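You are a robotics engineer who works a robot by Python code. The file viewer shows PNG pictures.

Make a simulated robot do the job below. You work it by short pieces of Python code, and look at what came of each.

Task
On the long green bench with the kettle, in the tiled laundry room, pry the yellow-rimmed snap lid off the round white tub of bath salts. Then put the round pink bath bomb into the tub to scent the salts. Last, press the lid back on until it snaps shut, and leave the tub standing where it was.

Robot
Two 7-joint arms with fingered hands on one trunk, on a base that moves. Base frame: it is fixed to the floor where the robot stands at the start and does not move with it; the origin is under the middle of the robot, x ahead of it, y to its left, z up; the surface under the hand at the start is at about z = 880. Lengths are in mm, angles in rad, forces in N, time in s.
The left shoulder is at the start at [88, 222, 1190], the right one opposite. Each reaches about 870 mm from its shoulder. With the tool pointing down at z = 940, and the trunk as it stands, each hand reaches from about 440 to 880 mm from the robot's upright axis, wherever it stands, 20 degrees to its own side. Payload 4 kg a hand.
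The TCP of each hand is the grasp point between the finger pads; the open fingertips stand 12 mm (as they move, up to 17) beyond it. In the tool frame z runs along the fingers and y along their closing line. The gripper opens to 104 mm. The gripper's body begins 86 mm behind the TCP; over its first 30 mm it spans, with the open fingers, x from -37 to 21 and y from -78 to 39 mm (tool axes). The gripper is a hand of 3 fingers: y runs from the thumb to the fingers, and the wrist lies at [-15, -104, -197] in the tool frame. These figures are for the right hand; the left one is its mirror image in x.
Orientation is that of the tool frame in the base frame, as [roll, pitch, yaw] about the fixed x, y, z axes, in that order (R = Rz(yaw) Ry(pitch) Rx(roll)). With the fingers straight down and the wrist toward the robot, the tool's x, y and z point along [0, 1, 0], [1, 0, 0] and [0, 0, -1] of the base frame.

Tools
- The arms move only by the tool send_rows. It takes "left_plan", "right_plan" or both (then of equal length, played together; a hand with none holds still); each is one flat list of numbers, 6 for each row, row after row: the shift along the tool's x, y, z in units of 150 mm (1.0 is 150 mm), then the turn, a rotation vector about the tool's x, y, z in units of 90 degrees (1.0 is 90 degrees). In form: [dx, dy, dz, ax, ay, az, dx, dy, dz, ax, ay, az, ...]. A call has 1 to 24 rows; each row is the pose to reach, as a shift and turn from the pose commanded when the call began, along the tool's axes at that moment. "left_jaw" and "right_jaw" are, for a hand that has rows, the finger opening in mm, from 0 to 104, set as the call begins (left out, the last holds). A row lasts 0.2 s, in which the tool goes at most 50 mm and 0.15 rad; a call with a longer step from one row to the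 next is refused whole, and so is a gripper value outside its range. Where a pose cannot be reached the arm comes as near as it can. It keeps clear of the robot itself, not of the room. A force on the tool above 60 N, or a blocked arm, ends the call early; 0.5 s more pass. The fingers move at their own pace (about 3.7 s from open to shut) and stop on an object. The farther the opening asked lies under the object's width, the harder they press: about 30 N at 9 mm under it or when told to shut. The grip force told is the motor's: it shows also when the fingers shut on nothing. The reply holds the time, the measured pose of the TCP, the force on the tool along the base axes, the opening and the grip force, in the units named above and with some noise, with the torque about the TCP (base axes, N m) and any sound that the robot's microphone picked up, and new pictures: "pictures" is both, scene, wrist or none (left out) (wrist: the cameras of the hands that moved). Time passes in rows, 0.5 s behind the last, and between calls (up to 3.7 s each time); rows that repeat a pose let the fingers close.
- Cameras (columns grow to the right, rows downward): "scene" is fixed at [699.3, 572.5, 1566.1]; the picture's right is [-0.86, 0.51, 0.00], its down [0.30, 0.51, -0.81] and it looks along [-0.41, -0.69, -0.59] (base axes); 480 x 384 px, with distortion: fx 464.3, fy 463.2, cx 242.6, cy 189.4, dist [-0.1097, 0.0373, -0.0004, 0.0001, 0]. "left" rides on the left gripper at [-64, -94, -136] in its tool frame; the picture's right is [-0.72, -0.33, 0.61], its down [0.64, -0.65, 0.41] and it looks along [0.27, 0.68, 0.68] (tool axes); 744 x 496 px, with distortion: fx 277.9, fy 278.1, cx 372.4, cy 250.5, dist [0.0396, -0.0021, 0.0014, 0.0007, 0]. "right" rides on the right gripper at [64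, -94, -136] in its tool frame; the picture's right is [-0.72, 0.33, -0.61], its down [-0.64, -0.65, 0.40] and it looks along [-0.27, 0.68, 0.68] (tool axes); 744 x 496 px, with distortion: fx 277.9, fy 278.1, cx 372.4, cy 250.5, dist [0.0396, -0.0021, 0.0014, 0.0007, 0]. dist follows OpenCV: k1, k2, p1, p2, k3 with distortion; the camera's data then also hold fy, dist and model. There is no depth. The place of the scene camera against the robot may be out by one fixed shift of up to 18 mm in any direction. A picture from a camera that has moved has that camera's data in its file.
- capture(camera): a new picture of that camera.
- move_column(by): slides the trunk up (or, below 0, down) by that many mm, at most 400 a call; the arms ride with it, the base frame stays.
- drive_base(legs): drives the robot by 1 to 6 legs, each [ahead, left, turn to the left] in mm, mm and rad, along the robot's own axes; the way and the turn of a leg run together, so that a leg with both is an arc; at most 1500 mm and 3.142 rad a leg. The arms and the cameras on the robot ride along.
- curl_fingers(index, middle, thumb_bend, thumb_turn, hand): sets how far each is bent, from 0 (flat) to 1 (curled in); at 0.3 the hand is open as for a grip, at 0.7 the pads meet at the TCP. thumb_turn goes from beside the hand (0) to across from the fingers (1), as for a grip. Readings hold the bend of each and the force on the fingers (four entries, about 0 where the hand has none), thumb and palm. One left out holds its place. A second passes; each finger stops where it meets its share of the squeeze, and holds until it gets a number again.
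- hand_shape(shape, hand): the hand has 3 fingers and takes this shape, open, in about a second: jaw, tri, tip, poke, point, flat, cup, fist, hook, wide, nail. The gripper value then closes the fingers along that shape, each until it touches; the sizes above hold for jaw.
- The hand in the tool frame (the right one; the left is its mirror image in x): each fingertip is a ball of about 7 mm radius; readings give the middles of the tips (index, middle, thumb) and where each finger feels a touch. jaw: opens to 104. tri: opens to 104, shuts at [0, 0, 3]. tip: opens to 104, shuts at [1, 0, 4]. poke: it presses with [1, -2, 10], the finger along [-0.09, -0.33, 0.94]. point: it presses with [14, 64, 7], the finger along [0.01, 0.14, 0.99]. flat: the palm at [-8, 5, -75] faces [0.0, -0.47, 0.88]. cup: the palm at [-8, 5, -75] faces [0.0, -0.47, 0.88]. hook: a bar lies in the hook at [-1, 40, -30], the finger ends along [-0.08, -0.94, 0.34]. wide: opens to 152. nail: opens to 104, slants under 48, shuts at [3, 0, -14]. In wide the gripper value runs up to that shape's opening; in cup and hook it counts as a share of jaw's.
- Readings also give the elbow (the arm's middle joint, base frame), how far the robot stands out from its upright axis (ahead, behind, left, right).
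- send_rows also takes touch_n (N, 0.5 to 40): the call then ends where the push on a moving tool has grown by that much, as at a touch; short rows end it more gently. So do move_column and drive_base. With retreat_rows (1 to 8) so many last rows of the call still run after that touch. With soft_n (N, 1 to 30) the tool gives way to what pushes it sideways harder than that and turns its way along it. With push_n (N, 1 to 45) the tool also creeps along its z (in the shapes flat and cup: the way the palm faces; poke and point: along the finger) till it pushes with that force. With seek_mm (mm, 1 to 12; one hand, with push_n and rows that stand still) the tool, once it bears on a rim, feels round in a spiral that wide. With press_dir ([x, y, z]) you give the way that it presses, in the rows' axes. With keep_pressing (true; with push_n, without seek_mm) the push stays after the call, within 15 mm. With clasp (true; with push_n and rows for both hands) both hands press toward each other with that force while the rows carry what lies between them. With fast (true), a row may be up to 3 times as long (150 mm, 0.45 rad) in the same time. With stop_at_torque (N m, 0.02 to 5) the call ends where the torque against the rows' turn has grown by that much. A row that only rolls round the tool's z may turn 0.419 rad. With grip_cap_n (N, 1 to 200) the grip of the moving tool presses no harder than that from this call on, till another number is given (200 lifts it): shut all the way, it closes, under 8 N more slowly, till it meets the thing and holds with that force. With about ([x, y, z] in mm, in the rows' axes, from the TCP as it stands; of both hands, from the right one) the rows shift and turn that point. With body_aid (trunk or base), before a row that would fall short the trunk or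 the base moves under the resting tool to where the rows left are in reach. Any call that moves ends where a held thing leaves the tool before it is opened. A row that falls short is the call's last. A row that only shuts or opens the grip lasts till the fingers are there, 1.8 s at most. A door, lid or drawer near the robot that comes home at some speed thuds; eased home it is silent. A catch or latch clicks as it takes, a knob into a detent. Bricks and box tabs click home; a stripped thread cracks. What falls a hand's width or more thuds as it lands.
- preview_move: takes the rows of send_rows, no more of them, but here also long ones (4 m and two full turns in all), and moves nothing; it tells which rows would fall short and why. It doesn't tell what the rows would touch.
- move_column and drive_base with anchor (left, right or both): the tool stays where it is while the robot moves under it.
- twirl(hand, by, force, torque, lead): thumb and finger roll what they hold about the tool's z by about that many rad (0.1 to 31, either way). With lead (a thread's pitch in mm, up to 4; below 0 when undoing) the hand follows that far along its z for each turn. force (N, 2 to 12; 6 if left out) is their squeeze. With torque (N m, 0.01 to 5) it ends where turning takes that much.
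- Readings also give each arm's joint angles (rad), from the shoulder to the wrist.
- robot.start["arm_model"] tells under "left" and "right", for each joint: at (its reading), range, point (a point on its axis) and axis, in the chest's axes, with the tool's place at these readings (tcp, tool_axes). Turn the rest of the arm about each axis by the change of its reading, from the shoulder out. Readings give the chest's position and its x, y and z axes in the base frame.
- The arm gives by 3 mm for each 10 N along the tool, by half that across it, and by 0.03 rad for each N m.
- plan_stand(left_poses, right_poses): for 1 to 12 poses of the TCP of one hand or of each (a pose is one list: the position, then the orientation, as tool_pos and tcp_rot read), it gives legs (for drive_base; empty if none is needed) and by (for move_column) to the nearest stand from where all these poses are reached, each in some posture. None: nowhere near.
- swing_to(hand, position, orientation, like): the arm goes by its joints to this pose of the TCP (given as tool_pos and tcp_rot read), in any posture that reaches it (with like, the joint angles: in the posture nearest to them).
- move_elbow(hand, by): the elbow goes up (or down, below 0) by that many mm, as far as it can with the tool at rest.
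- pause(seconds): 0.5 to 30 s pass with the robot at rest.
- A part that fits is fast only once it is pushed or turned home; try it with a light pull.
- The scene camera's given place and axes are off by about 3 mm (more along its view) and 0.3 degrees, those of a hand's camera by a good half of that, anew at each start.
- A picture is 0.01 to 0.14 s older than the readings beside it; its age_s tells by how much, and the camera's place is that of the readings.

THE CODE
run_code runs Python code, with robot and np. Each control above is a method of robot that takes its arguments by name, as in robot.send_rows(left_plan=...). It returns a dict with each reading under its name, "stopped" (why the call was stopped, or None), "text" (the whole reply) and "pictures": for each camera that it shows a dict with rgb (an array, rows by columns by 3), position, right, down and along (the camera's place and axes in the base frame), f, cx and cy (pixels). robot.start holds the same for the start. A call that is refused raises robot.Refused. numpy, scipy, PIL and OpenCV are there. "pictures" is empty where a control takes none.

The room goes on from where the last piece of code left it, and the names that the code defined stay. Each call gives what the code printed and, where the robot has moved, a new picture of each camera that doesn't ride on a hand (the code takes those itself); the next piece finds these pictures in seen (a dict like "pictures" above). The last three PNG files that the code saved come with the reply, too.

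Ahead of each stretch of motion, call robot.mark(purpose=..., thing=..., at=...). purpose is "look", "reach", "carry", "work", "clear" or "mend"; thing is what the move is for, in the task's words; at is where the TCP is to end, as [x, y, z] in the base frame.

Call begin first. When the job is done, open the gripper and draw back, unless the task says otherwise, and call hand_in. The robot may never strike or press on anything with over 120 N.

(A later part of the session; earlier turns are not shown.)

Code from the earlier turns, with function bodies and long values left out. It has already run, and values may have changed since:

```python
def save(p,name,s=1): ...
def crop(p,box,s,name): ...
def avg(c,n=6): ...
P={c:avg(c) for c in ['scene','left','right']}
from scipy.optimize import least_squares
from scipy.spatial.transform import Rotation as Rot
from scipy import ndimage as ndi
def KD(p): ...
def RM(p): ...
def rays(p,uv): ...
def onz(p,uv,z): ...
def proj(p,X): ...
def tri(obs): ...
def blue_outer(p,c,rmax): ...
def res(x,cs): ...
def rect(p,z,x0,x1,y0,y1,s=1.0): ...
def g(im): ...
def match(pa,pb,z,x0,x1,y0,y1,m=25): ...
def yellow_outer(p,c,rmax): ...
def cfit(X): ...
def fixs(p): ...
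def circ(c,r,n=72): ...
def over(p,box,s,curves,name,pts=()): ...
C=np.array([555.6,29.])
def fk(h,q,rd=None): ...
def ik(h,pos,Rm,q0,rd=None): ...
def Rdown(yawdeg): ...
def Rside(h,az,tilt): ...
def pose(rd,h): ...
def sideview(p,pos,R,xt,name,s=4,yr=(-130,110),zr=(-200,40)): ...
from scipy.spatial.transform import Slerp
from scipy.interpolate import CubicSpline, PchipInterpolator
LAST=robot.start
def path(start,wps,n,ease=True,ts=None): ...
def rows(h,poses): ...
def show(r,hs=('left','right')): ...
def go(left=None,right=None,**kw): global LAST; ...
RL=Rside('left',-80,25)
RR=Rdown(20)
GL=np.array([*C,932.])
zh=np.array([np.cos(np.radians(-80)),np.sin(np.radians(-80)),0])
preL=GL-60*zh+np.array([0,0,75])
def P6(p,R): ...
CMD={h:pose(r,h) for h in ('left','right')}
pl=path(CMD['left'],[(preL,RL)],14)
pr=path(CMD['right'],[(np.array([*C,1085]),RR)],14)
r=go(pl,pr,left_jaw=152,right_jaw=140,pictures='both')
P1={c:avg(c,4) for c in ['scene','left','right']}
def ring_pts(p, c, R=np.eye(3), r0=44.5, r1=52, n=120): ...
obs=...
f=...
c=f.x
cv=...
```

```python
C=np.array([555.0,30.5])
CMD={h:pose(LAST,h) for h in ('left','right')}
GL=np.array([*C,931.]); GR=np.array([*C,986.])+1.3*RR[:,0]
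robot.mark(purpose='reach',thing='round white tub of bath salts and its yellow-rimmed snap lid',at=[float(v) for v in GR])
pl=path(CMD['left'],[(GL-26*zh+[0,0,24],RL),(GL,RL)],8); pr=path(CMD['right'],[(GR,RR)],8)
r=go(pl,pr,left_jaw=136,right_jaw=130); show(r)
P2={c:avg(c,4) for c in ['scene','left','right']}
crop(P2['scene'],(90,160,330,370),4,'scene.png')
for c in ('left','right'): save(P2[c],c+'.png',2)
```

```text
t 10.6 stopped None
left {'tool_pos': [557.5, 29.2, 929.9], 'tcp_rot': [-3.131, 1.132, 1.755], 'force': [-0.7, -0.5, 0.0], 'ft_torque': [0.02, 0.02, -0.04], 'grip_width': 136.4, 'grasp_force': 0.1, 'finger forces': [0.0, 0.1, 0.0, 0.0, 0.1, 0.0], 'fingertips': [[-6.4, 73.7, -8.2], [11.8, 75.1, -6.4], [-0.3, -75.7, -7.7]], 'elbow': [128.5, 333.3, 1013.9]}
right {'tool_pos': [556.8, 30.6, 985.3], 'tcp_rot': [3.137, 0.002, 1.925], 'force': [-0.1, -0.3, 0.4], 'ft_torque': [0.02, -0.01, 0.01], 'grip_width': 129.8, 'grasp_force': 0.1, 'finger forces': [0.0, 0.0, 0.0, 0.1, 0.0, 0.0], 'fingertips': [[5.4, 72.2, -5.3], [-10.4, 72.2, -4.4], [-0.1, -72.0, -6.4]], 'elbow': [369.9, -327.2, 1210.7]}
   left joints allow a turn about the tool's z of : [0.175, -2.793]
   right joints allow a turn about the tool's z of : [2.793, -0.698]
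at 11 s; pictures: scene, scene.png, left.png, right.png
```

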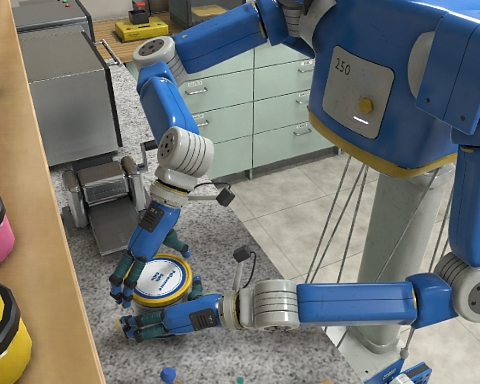

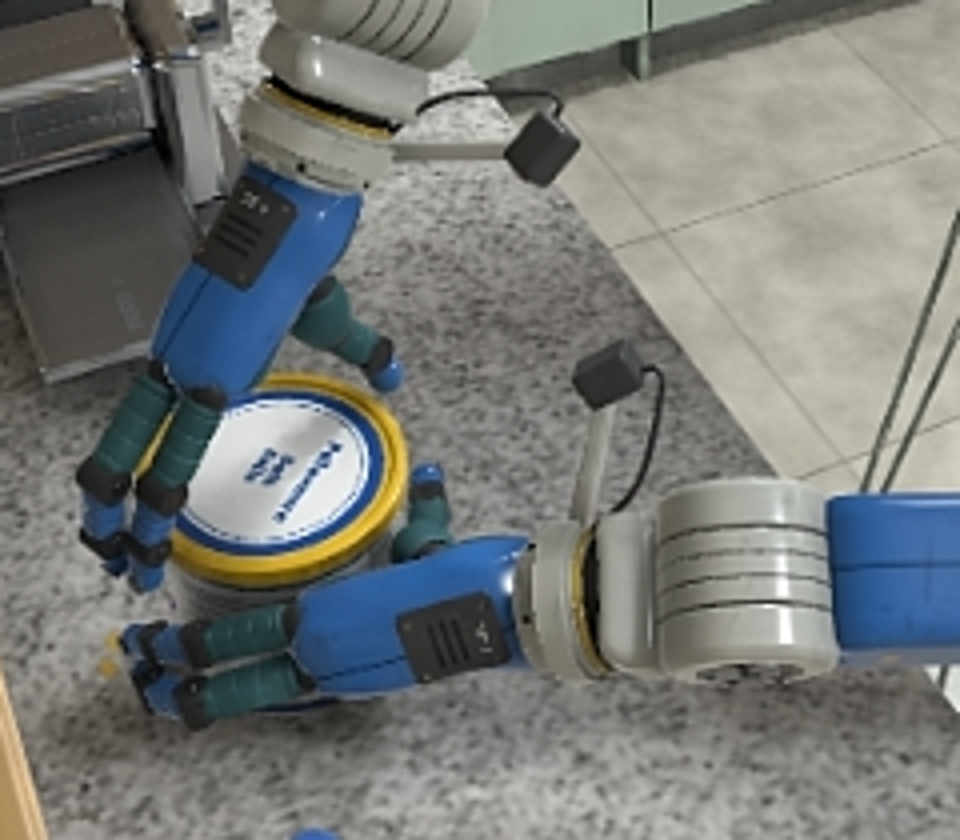

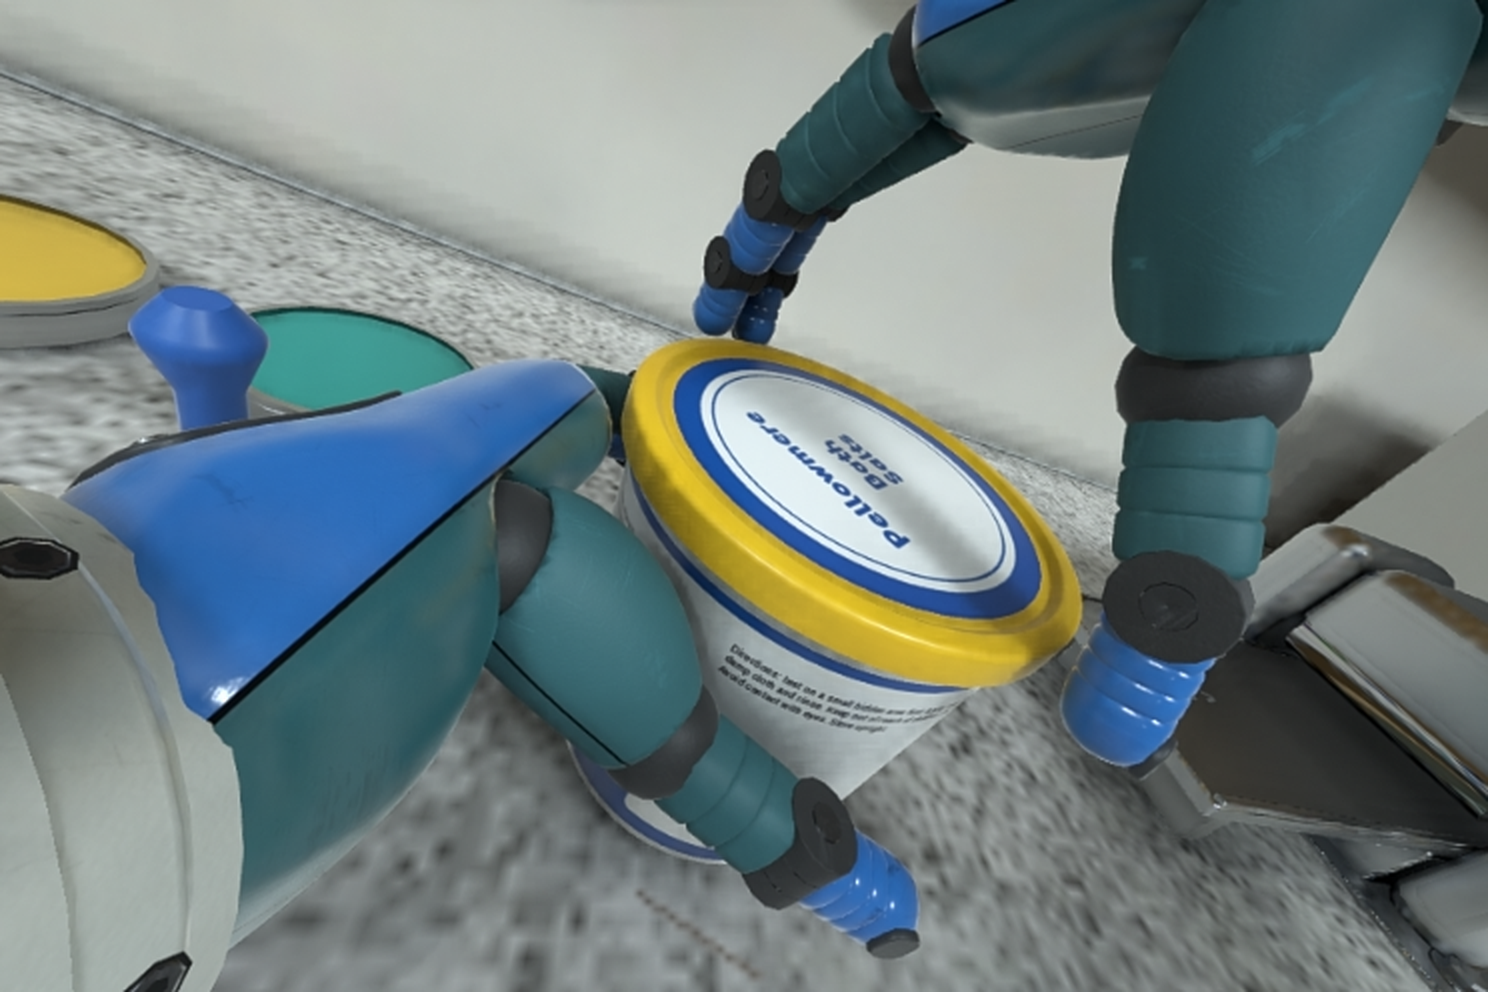

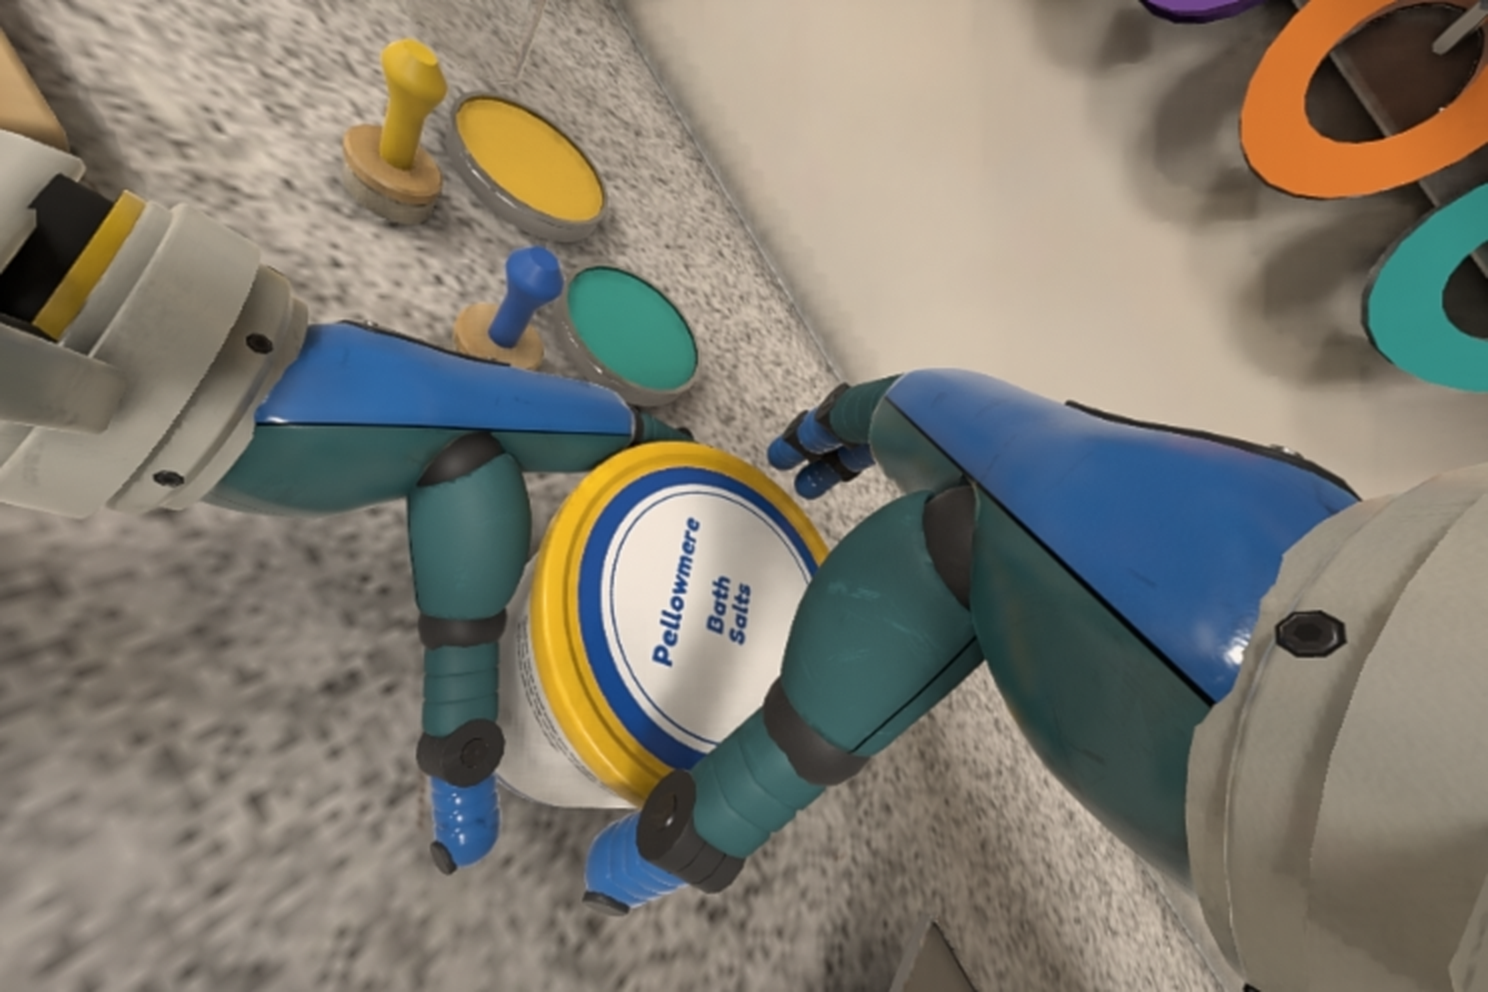

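```python
def lidfit(p,c0,R0=np.eye(3),r=48.0,it=3):
    c=np.array(c0,float);R=R0
    for k in range(it):
        e=ring_pts(p,c,R,r0=40 if k==0 else 43,r1=58 if k==0 else 54); d=rays(p,e); o=p['position']
        def f(x):
            n=Rot.from_rotvec([x[3],x[4],0]).apply(R0[:,2]); X=o+d*(((x[:3]-o)@n)/(d@n))[:,None]
            return np.linalg.norm(X-x[:3],axis=1)-r
        s=least_squares(f,[*c,0,0],loss='soft_l1',f_scale=0.3); c=s.x[:3]; R=Rot.from_rotvec([s.x[3],s.x[4],0]).as_matrix()@R0
    return c,R[:,2],len(e),float(np.median(np.abs(s.fun)))
np.set_printoptions(precision=3)
for nm,PP in (('0',P),('1',P1),('2',P2)):
  for h in ('left','right','scene'):
    print(nm,h,lidfit(PP[h] if h!='scene' else fixs(PP[h]),[*C,990.5]))
for h in ('left','right'):
    p,R=pose(LAST,h); c=lidfit(P2[h],[*C,990.5])[0]; print(h,R.T@(c-p), R.T@(np.array([c[0],c[1],930])-p))
pr_,Rr_=pose(LAST,'right'); tips=[pr_+Rr_@np.array(t) for t in LAST['right_fingertips']]; print(tips)
pl_,Rl_=pose(LAST,'left'); tipsl=[pl_+Rl_@np.array(t) for t in LAST['left_fingertips']]
over(P2['left'],(280,110,640,490),3,[circ([*C,990.5],48)],'a.png',tips+tipsl)
over(P2['right'],(190,180,450,470),4,[circ([*C,990.5],48)],'b.png',tips+tipsl)
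```

```text
0 left (array([554.137,  31.472, 997.283]), array([-0.007, -0.004,  1.   ]), 101, 0.046837935061091684)
0 right (array([556.896,  30.071, 987.488]), array([-0.005,  0.001,  1.   ]), 120, 0.06381753221268127)
0 scene (array([554.339,  23.489, 985.864]), array([-0.004, -0.003,  1.   ]), 120, 0.1495336659444959)
1 left (array([553.202,  34.4  , 993.793]), array([-0.003, -0.002,  1.   ]), 120, 0.0570011727383779)
1 right (array([555.776,  30.374, 987.608]), array([-0.002, -0.005,  1.   ]), 120, 0.04792639739044091)
1 scene (array([554.357,  23.426, 985.803]), array([-0.004, -0.003,  1.   ]), 120, 0.14653371999106213)
2 left (array([553.172,  34.06 , 994.004]), array([-0.002,  0.002,  1.   ]), 102, 0.04878450428106973)
2 right (array([556.139,  31.169, 988.407]), array([ 0.   , -0.001,  1.   ]), 72, 0.048105435150688436)
2 scene (array([553.405,  21.122, 982.808]), array([ 0.008, -0.01 ,  1.   ]), 76, 0.11545041759009322)
left [-55.664  -3.706 -32.24 ] [ 2.276 -3.418 -5.049]
right [ 0.756 -0.408 -3.111] [ 0.873 -0.676 55.296]
[array([622.618,  60.709, 990.921]), array([628.102,  45.889, 990.052]), array([489.273,   5.535, 991.369])]
at 11 s; pictures: a.png, b.png
```

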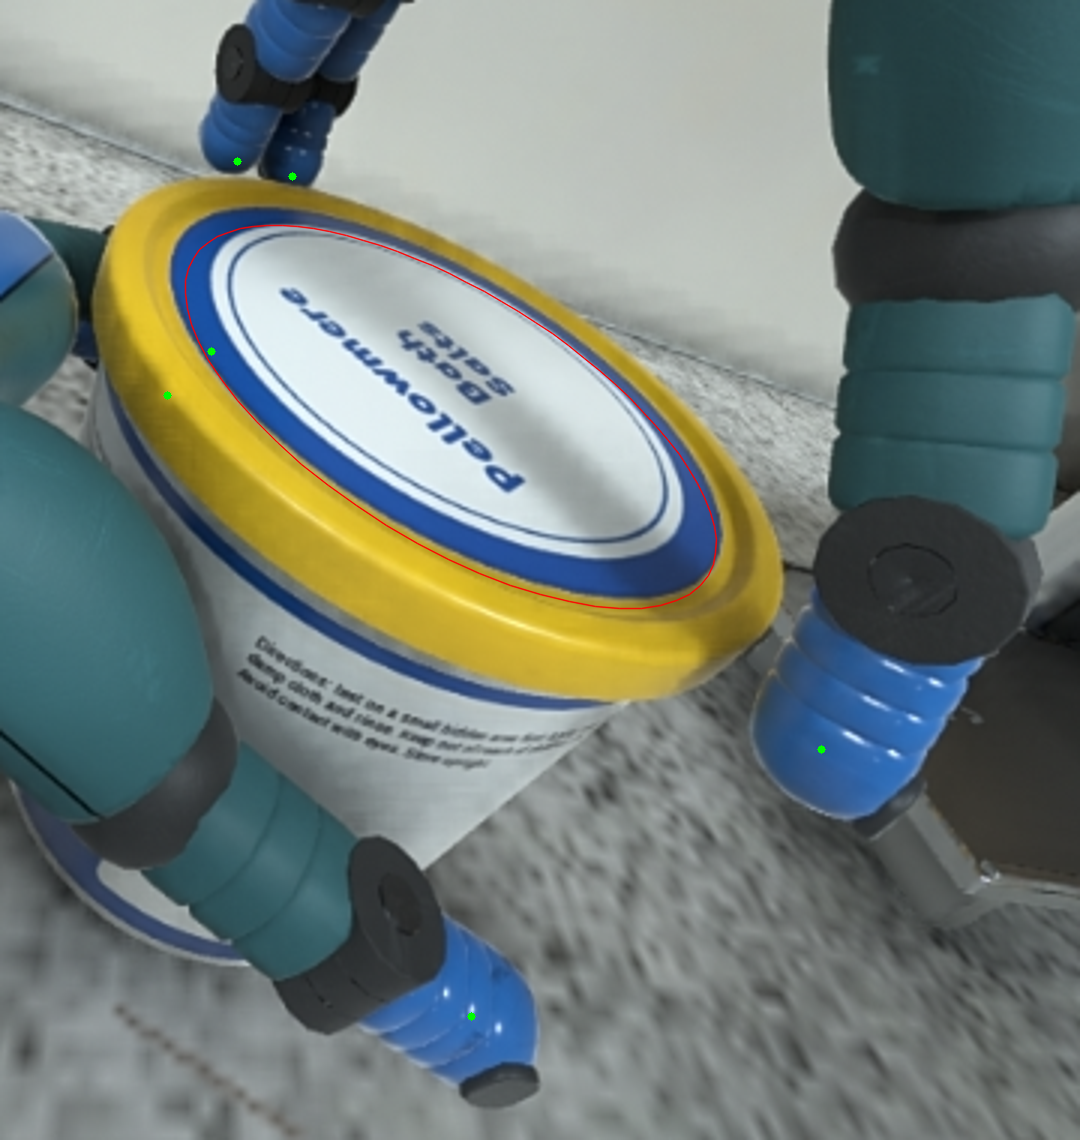

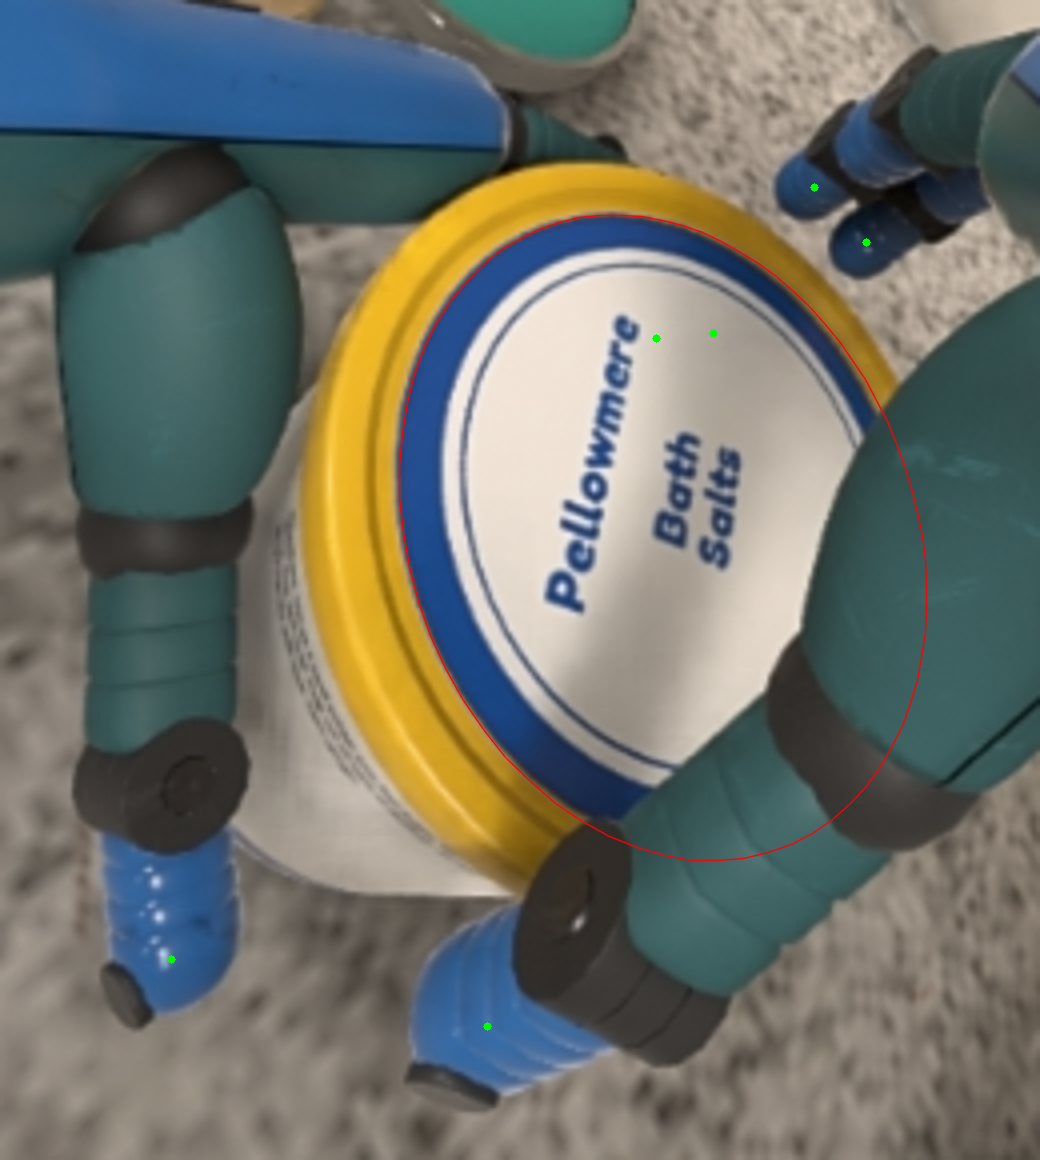

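```python
CMD={h:pose(LAST,h) for h in ('left','right')}
def sh(h,d): p,R=CMD[h]; return (p+R@np.array(d,float),R)
tl=sh('left',[0,-4,-1]); tr=sh('right',[1.5,0,2])
robot.mark(purpose='reach',thing='round white tub of bath salts',at=[float(v) for v in tl[0]])
r=go([tl]*6,[tr]*6,left_jaw=88,right_jaw=124); show(r)
P3={c:avg(c,4) for c in ['scene','left','right']}
for h in ('left','right'):
    p,R=pose(LAST,h); f=lidfit(P3[h],[*C,990.5]); print(h,f,R.T@(f[0]-p))
crop(P3['scene'],(90,160,330,370),4,'scene.png')
for c in ('left','right'): save(P3[c],c+'.png',2)
```

```text
t 12.2 stopped None
left {'tool_pos': [551.6, 30.7, 931.4], 'tcp_rot': [-3.137, 1.133, 1.75], 'force': [-0.2, 0.9, 0.8], 'ft_torque': [0.02, -0.11, 0.02], 'grip_width': 89.6, 'grasp_force': 27.8, 'finger forces': [20.1, 11.0, 0.1, 0.0, 29.1, 0.0], 'fingertips': [[-6.1, 56.1, 1.9], [10.7, 54.2, 3.8], [0.7, -56.8, 1.8]], 'elbow': [125.3, 334.5, 1012.7]}
right {'tool_pos': [556.4, 31.8, 983.2], 'tcp_rot': [3.137, 0.002, 1.925], 'force': [0.6, -0.1, 0.7], 'ft_torque': [0.0, 0.0, 0.01], 'grip_width': 126.5, 'grasp_force': 0.1, 'finger forces': [0.0, 0.0, 0.1, 0.1, 0.3, 0.0], 'fingertips': [[6.3, 69.4, -3.0], [-11.1, 69.1, -1.9], [2.4, -73.6, -4.9]], 'elbow': [373.1, -328.3, 1210.7]}
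   left_mean force : [1.42, 1.01, 0.23]
   left_touch : [[-10.0, 46.7, -25.3], [11.8, 49.9, 3.8], [0.1, -50.9, -0.4]]
   right_mean force : [-1.2, -0.95, 0.6]
   left joints allow a turn about the tool's z of : [0.175, -2.793]
   right joints allow a turn about the tool's z of : [2.793, -0.698]
left (array([550.351,  30.817, 993.713]), array([ 0.004, -0.001,  1.   ]), 92, 0.05638501527688078) [-56.293  -1.33  -26.717]
right (array([553.87 ,  27.355, 988.519]), array([0.004, 0.003, 1.   ]), 66, 0.05217367114969562) [-3.302 -3.89  -5.33 ]
at 12 s; pictures: scene, scene.png, left.png, right.png
```

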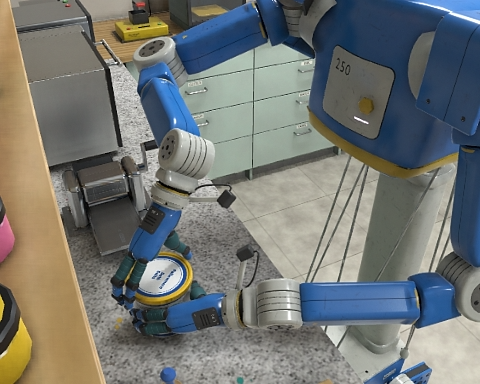

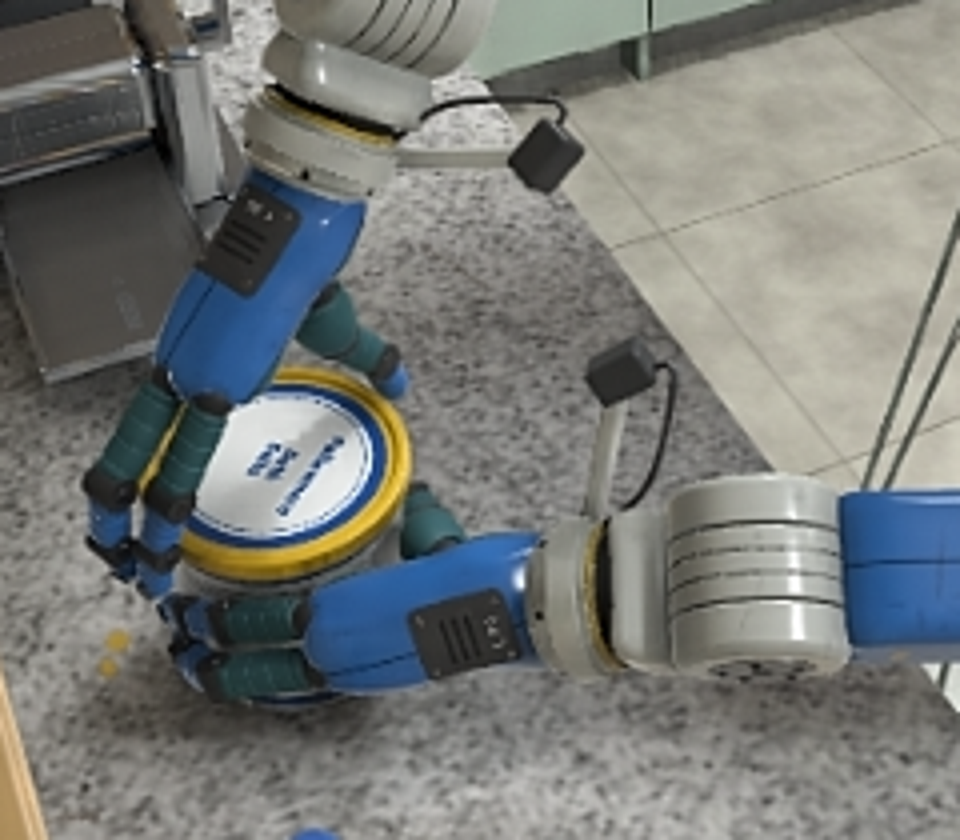

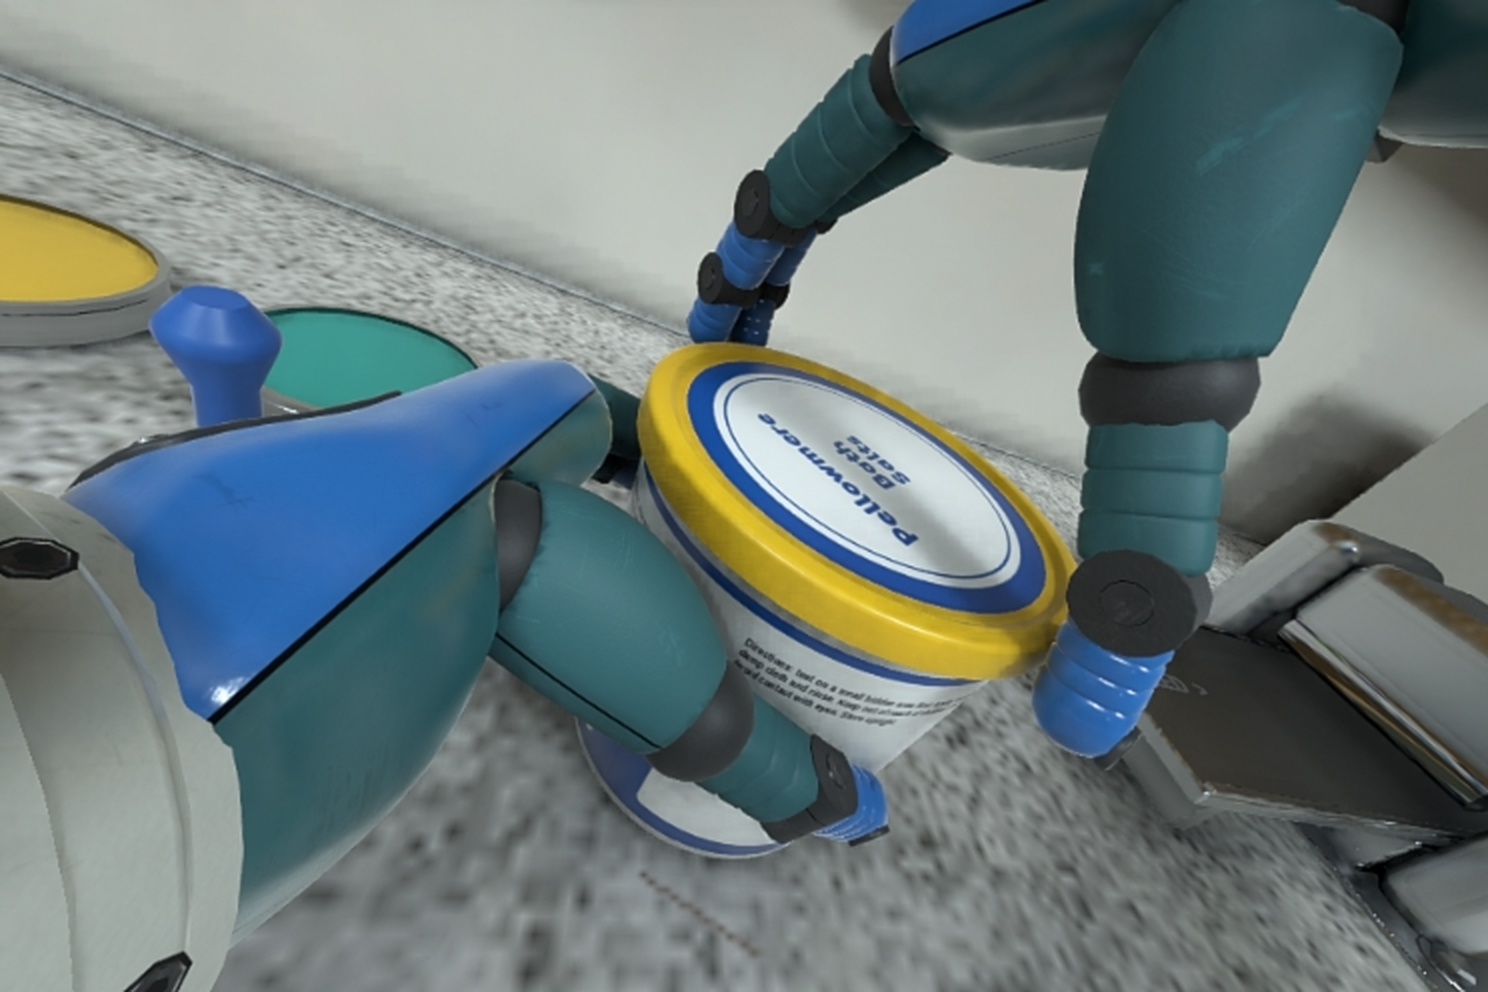

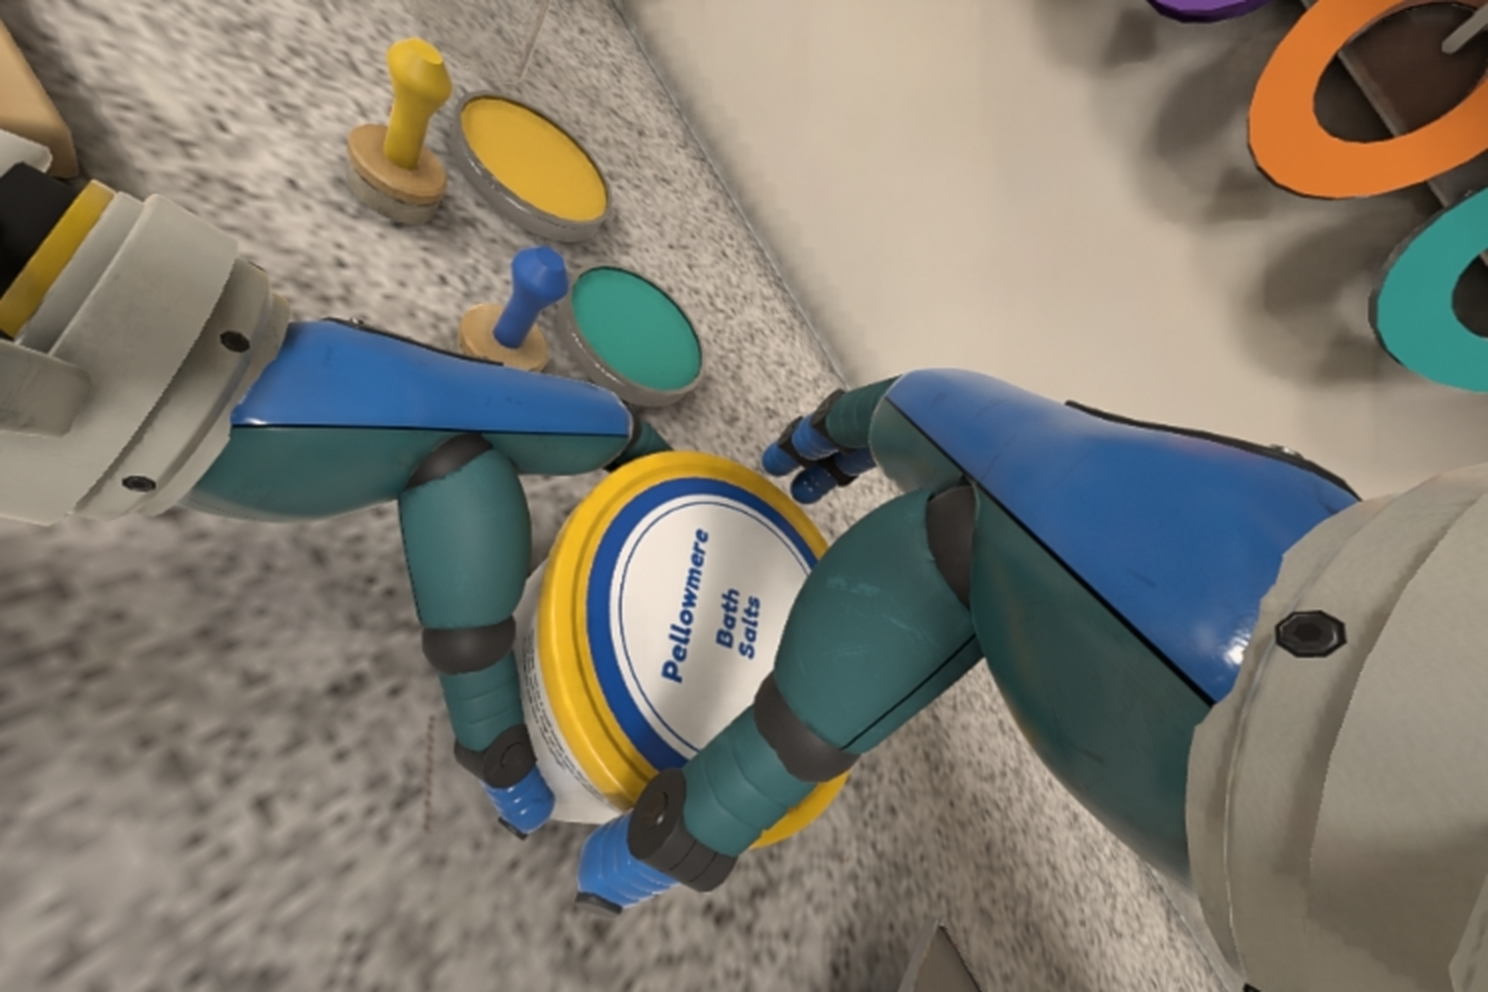

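```python
CMD={h:pose(LAST,h) for h in ('left','right')}
tr=sh('right',[-2,-3,0])
robot.mark(purpose='reach',thing='yellow-rimmed snap lid',at=[float(v) for v in tr[0]])
r=go(None,[tr]*4,right_jaw=100); show(r)
def look(c0=None,R0=np.eye(3),hs=('left','right'),box=(90,160,330,370)):
    Q={c:avg(c,3) for c in ['scene','left','right']}
    p,R=pose(LAST,'right')
    for h in hs:
        try:
            f=lidfit(Q[h],(np.array(c0) if c0 is not None else p+R@[-1,0,-5])+(np.array([-3,3,5.]) if h=='left' else 0),R0); print(h,'cam lid',f,'in right tool',R.T@(f[0]-p),R.T@f[1])
        except Exception as e: print(h,'fit failed',e)
    crop(Q['scene'],box,4 if box[2]-box[0]<300 else 2,'scene.png')
    for c in ('left','right'): save(Q[c],c+'.png',2)
    return Q
P4=look()
```

```text
t 13.6 stopped None
left {'tool_pos': [551.4, 30.7, 931.0], 'tcp_rot': [-3.141, 1.133, 1.745], 'force': [1.9, 0.4, 0.5], 'ft_torque': [-0.07, -0.17, -0.08], 'grip_width': 97.7, 'grasp_force': 30.0, 'finger forces': [18.8, 8.8, 0.1, 0.1, 24.4, 0.0], 'fingertips': [[-6.3, 58.9, 2.4], [10.2, 57.1, 3.7], [0.4, -56.0, 1.8]], 'elbow': [129.5, 331.7, 1012.0]}
right {'tool_pos': [552.9, 29.9, 984.7], 'tcp_rot': [3.14, 0.002, 1.926], 'force': [-2.9, -0.7, 4.0], 'ft_torque': [-0.05, 0.16, 0.02], 'grip_width': 112.9, 'grasp_force': 29.6, 'finger forces': [22.0, 10.8, 0.0, 0.0, 36.5, 0.0], 'fingertips': [[7.3, 63.6, 0.0], [-11.5, 62.5, 0.5], [-0.5, -63.0, 0.2]], 'elbow': [370.3, -328.2, 1213.0]}
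   left_mean force : [0.59, 0.31, 0.36]
   left_touch : [[-9.0, 49.4, -25.5], [11.0, 52.7, 3.6], [-1.8, -47.7, -17.7]]
   right_mean force : [-1.46, 0.16, 2.69]
   right_touch : [[6.8, 58.9, -5.8], [-10.4, 58.8, 1.0], [0.9, -58.4, -5.9]]
   right joints allow a turn about the tool's z of : [2.793, -0.698]
left cam lid (array([551.995,  30.664, 993.496]), array([ 0., -0.,  1.]), 88, 0.04475334564407518) in right tool [ 1.013 -0.569 -8.799] [-0.002  0.002 -1.   ]
right cam lid (array([553.306,  28.386, 987.7  ]), array([0.006, 0.003, 1.   ]), 66, 0.04884343504338773) in right tool [-1.567 -0.141 -2.997] [-0.001  0.008 -1.   ]
at 14 s; pictures: scene, scene.png, left.png, right.png
```

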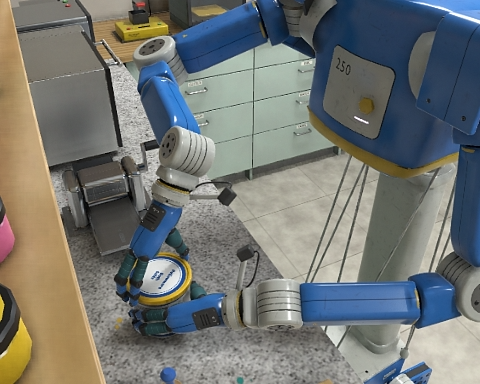

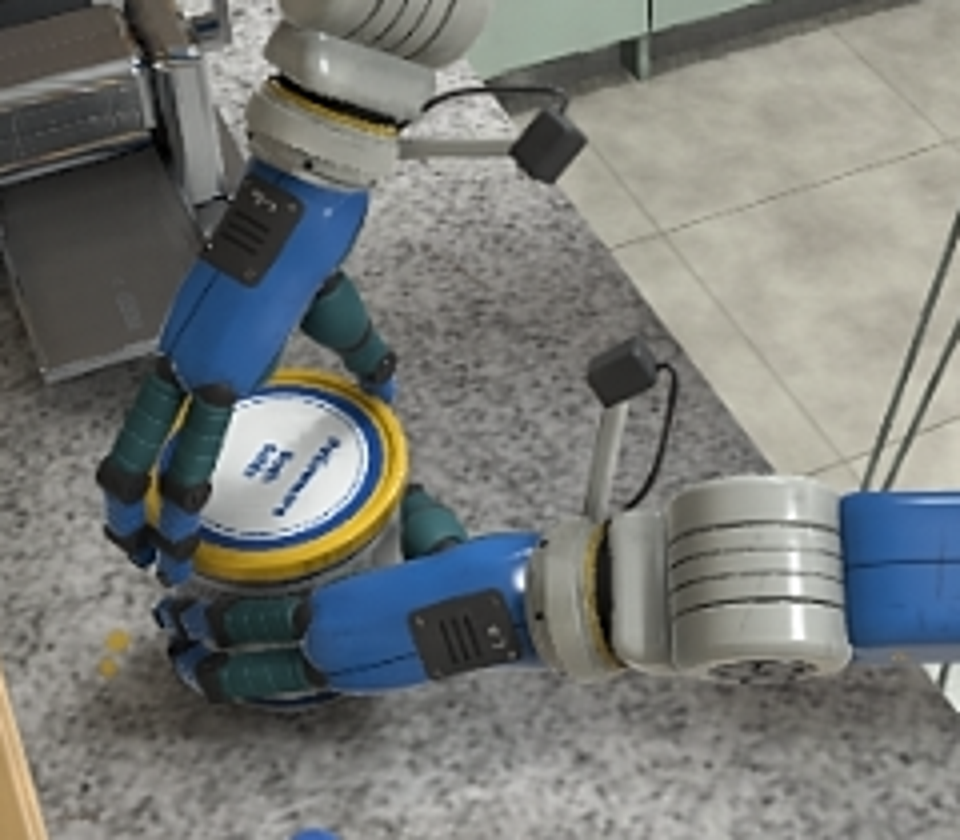

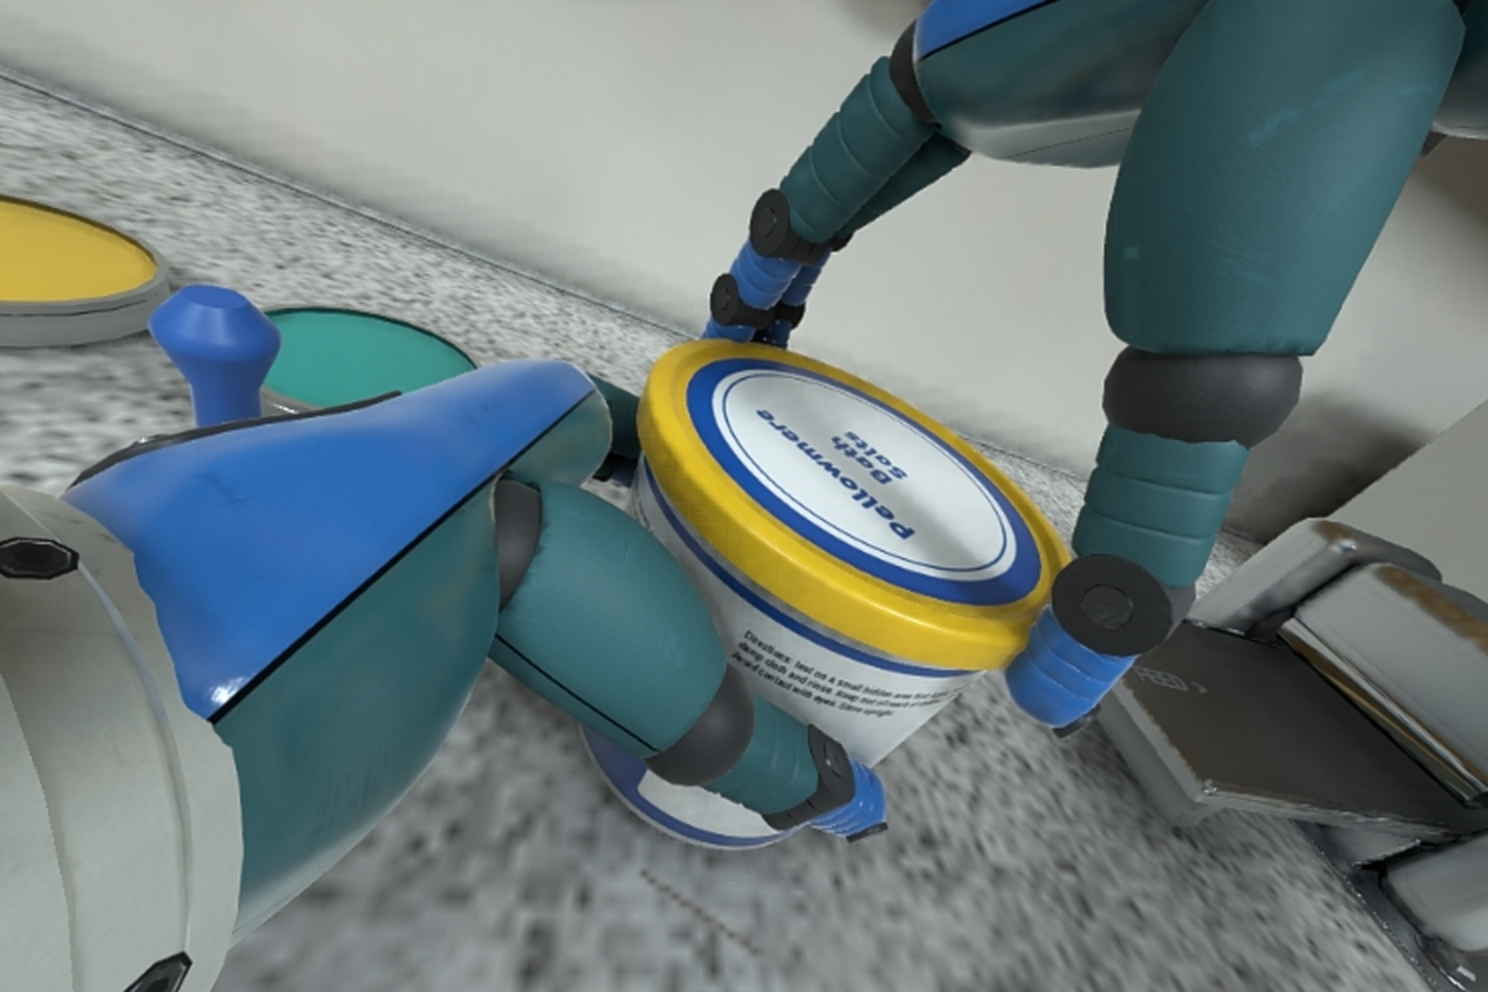

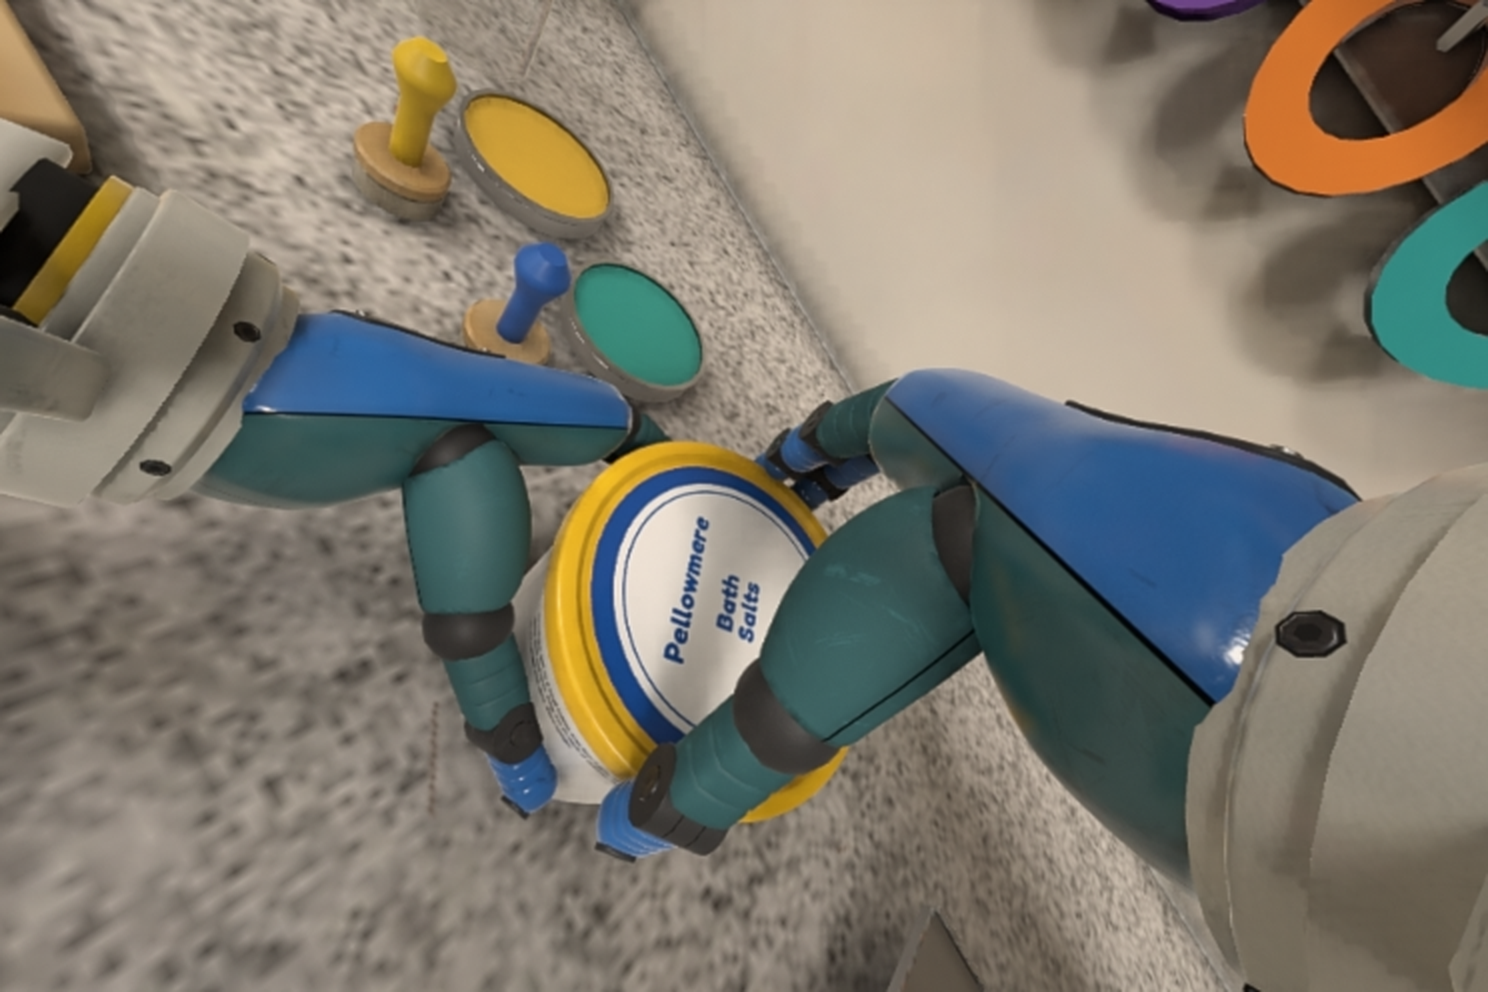

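```python
SEAT=pose(LAST,'right'); SEATCMD=CMD['right']; HOLD=CMD['left']
def pry(th,up):
    p,R=SEATCMD; piv=np.array([0,-57,0.]); Q=Rot.from_rotvec([-th,0,0]).as_matrix()
    return (p+R@(piv-Q@piv)+[0,0,up],R@Q)
robot.mark(purpose='work',thing='yellow-rimmed snap lid',at=[float(v) for v in pry(0.1,3)[0]])
n=7
r=go([(HOLD[0]-[0,0,2.5*min(1,(i+1)/4)],HOLD[1]) for i in range(n)],[pry(0.1*(i+1)/n,3*(i+1)/n) for i in range(n)]); show(r)
P5=look()
```

```text
t 16.3 stopped None
left {'tool_pos': [552.5, 30.5, 930.8], 'tcp_rot': [3.124, 1.133, 1.73], 'force': [0.1, -0.2, 4.1], 'ft_torque': [0.1, -0.28, 0.0], 'grip_width': 97.7, 'grasp_force': 29.5, 'finger forces': [27.5, 13.2, 0.0, 0.0, 39.1, 0.1], 'fingertips': [[-5.9, 58.2, 2.2], [10.6, 56.3, 4.4], [-1.8, -54.9, 2.0]], 'elbow': [124.9, 335.3, 1013.4]}
right {'tool_pos': [550.9, 28.8, 994.2], 'tcp_rot': [3.042, -0.002, 1.923], 'force': [0.4, -0.3, 0.1], 'ft_torque': [-0.02, -0.04, 0.0], 'grip_width': 111.1, 'grasp_force': 30.3, 'finger forces': [23.6, 12.6, 0.0, 0.1, 35.3, 0.0], 'fingertips': [[6.0, 63.9, 0.7], [-12.0, 63.1, 2.1], [0.3, -62.4, -0.3]], 'elbow': [366.6, -339.7, 1208.6]}
   left_touch : [[-9.2, 49.5, -26.1], [10.2, 52.1, 3.1], [-4.0, -47.0, -16.1]]
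   right_touch : [[5.3, 59.3, -4.5], [-10.8, 59.1, 2.0], [1.3, -57.3, -4.4]]
   left joints allow a turn about the tool's z of : [0.175, -2.793]
   right joints allow a turn about the tool's z of : [5.76, -0.873]
   heard : pop
left cam lid (array([550.155,  30.643, 999.442]), array([ 0.117, -0.005, -0.993]), 87, 0.054265151212149476) in right tool [ 1.998  0.458 -5.218] [-0.047  0.009  0.999]
right cam lid (array([553.901,  28.63 , 994.488]), array([-0.112,  0.01 ,  0.994]), 60, 0.04960982512754342) in right tool [-1.194  2.773 -0.015] [ 0.05  -0.002 -0.999]
at 16 s; pictures: scene, scene.png, left.png, right.png
```

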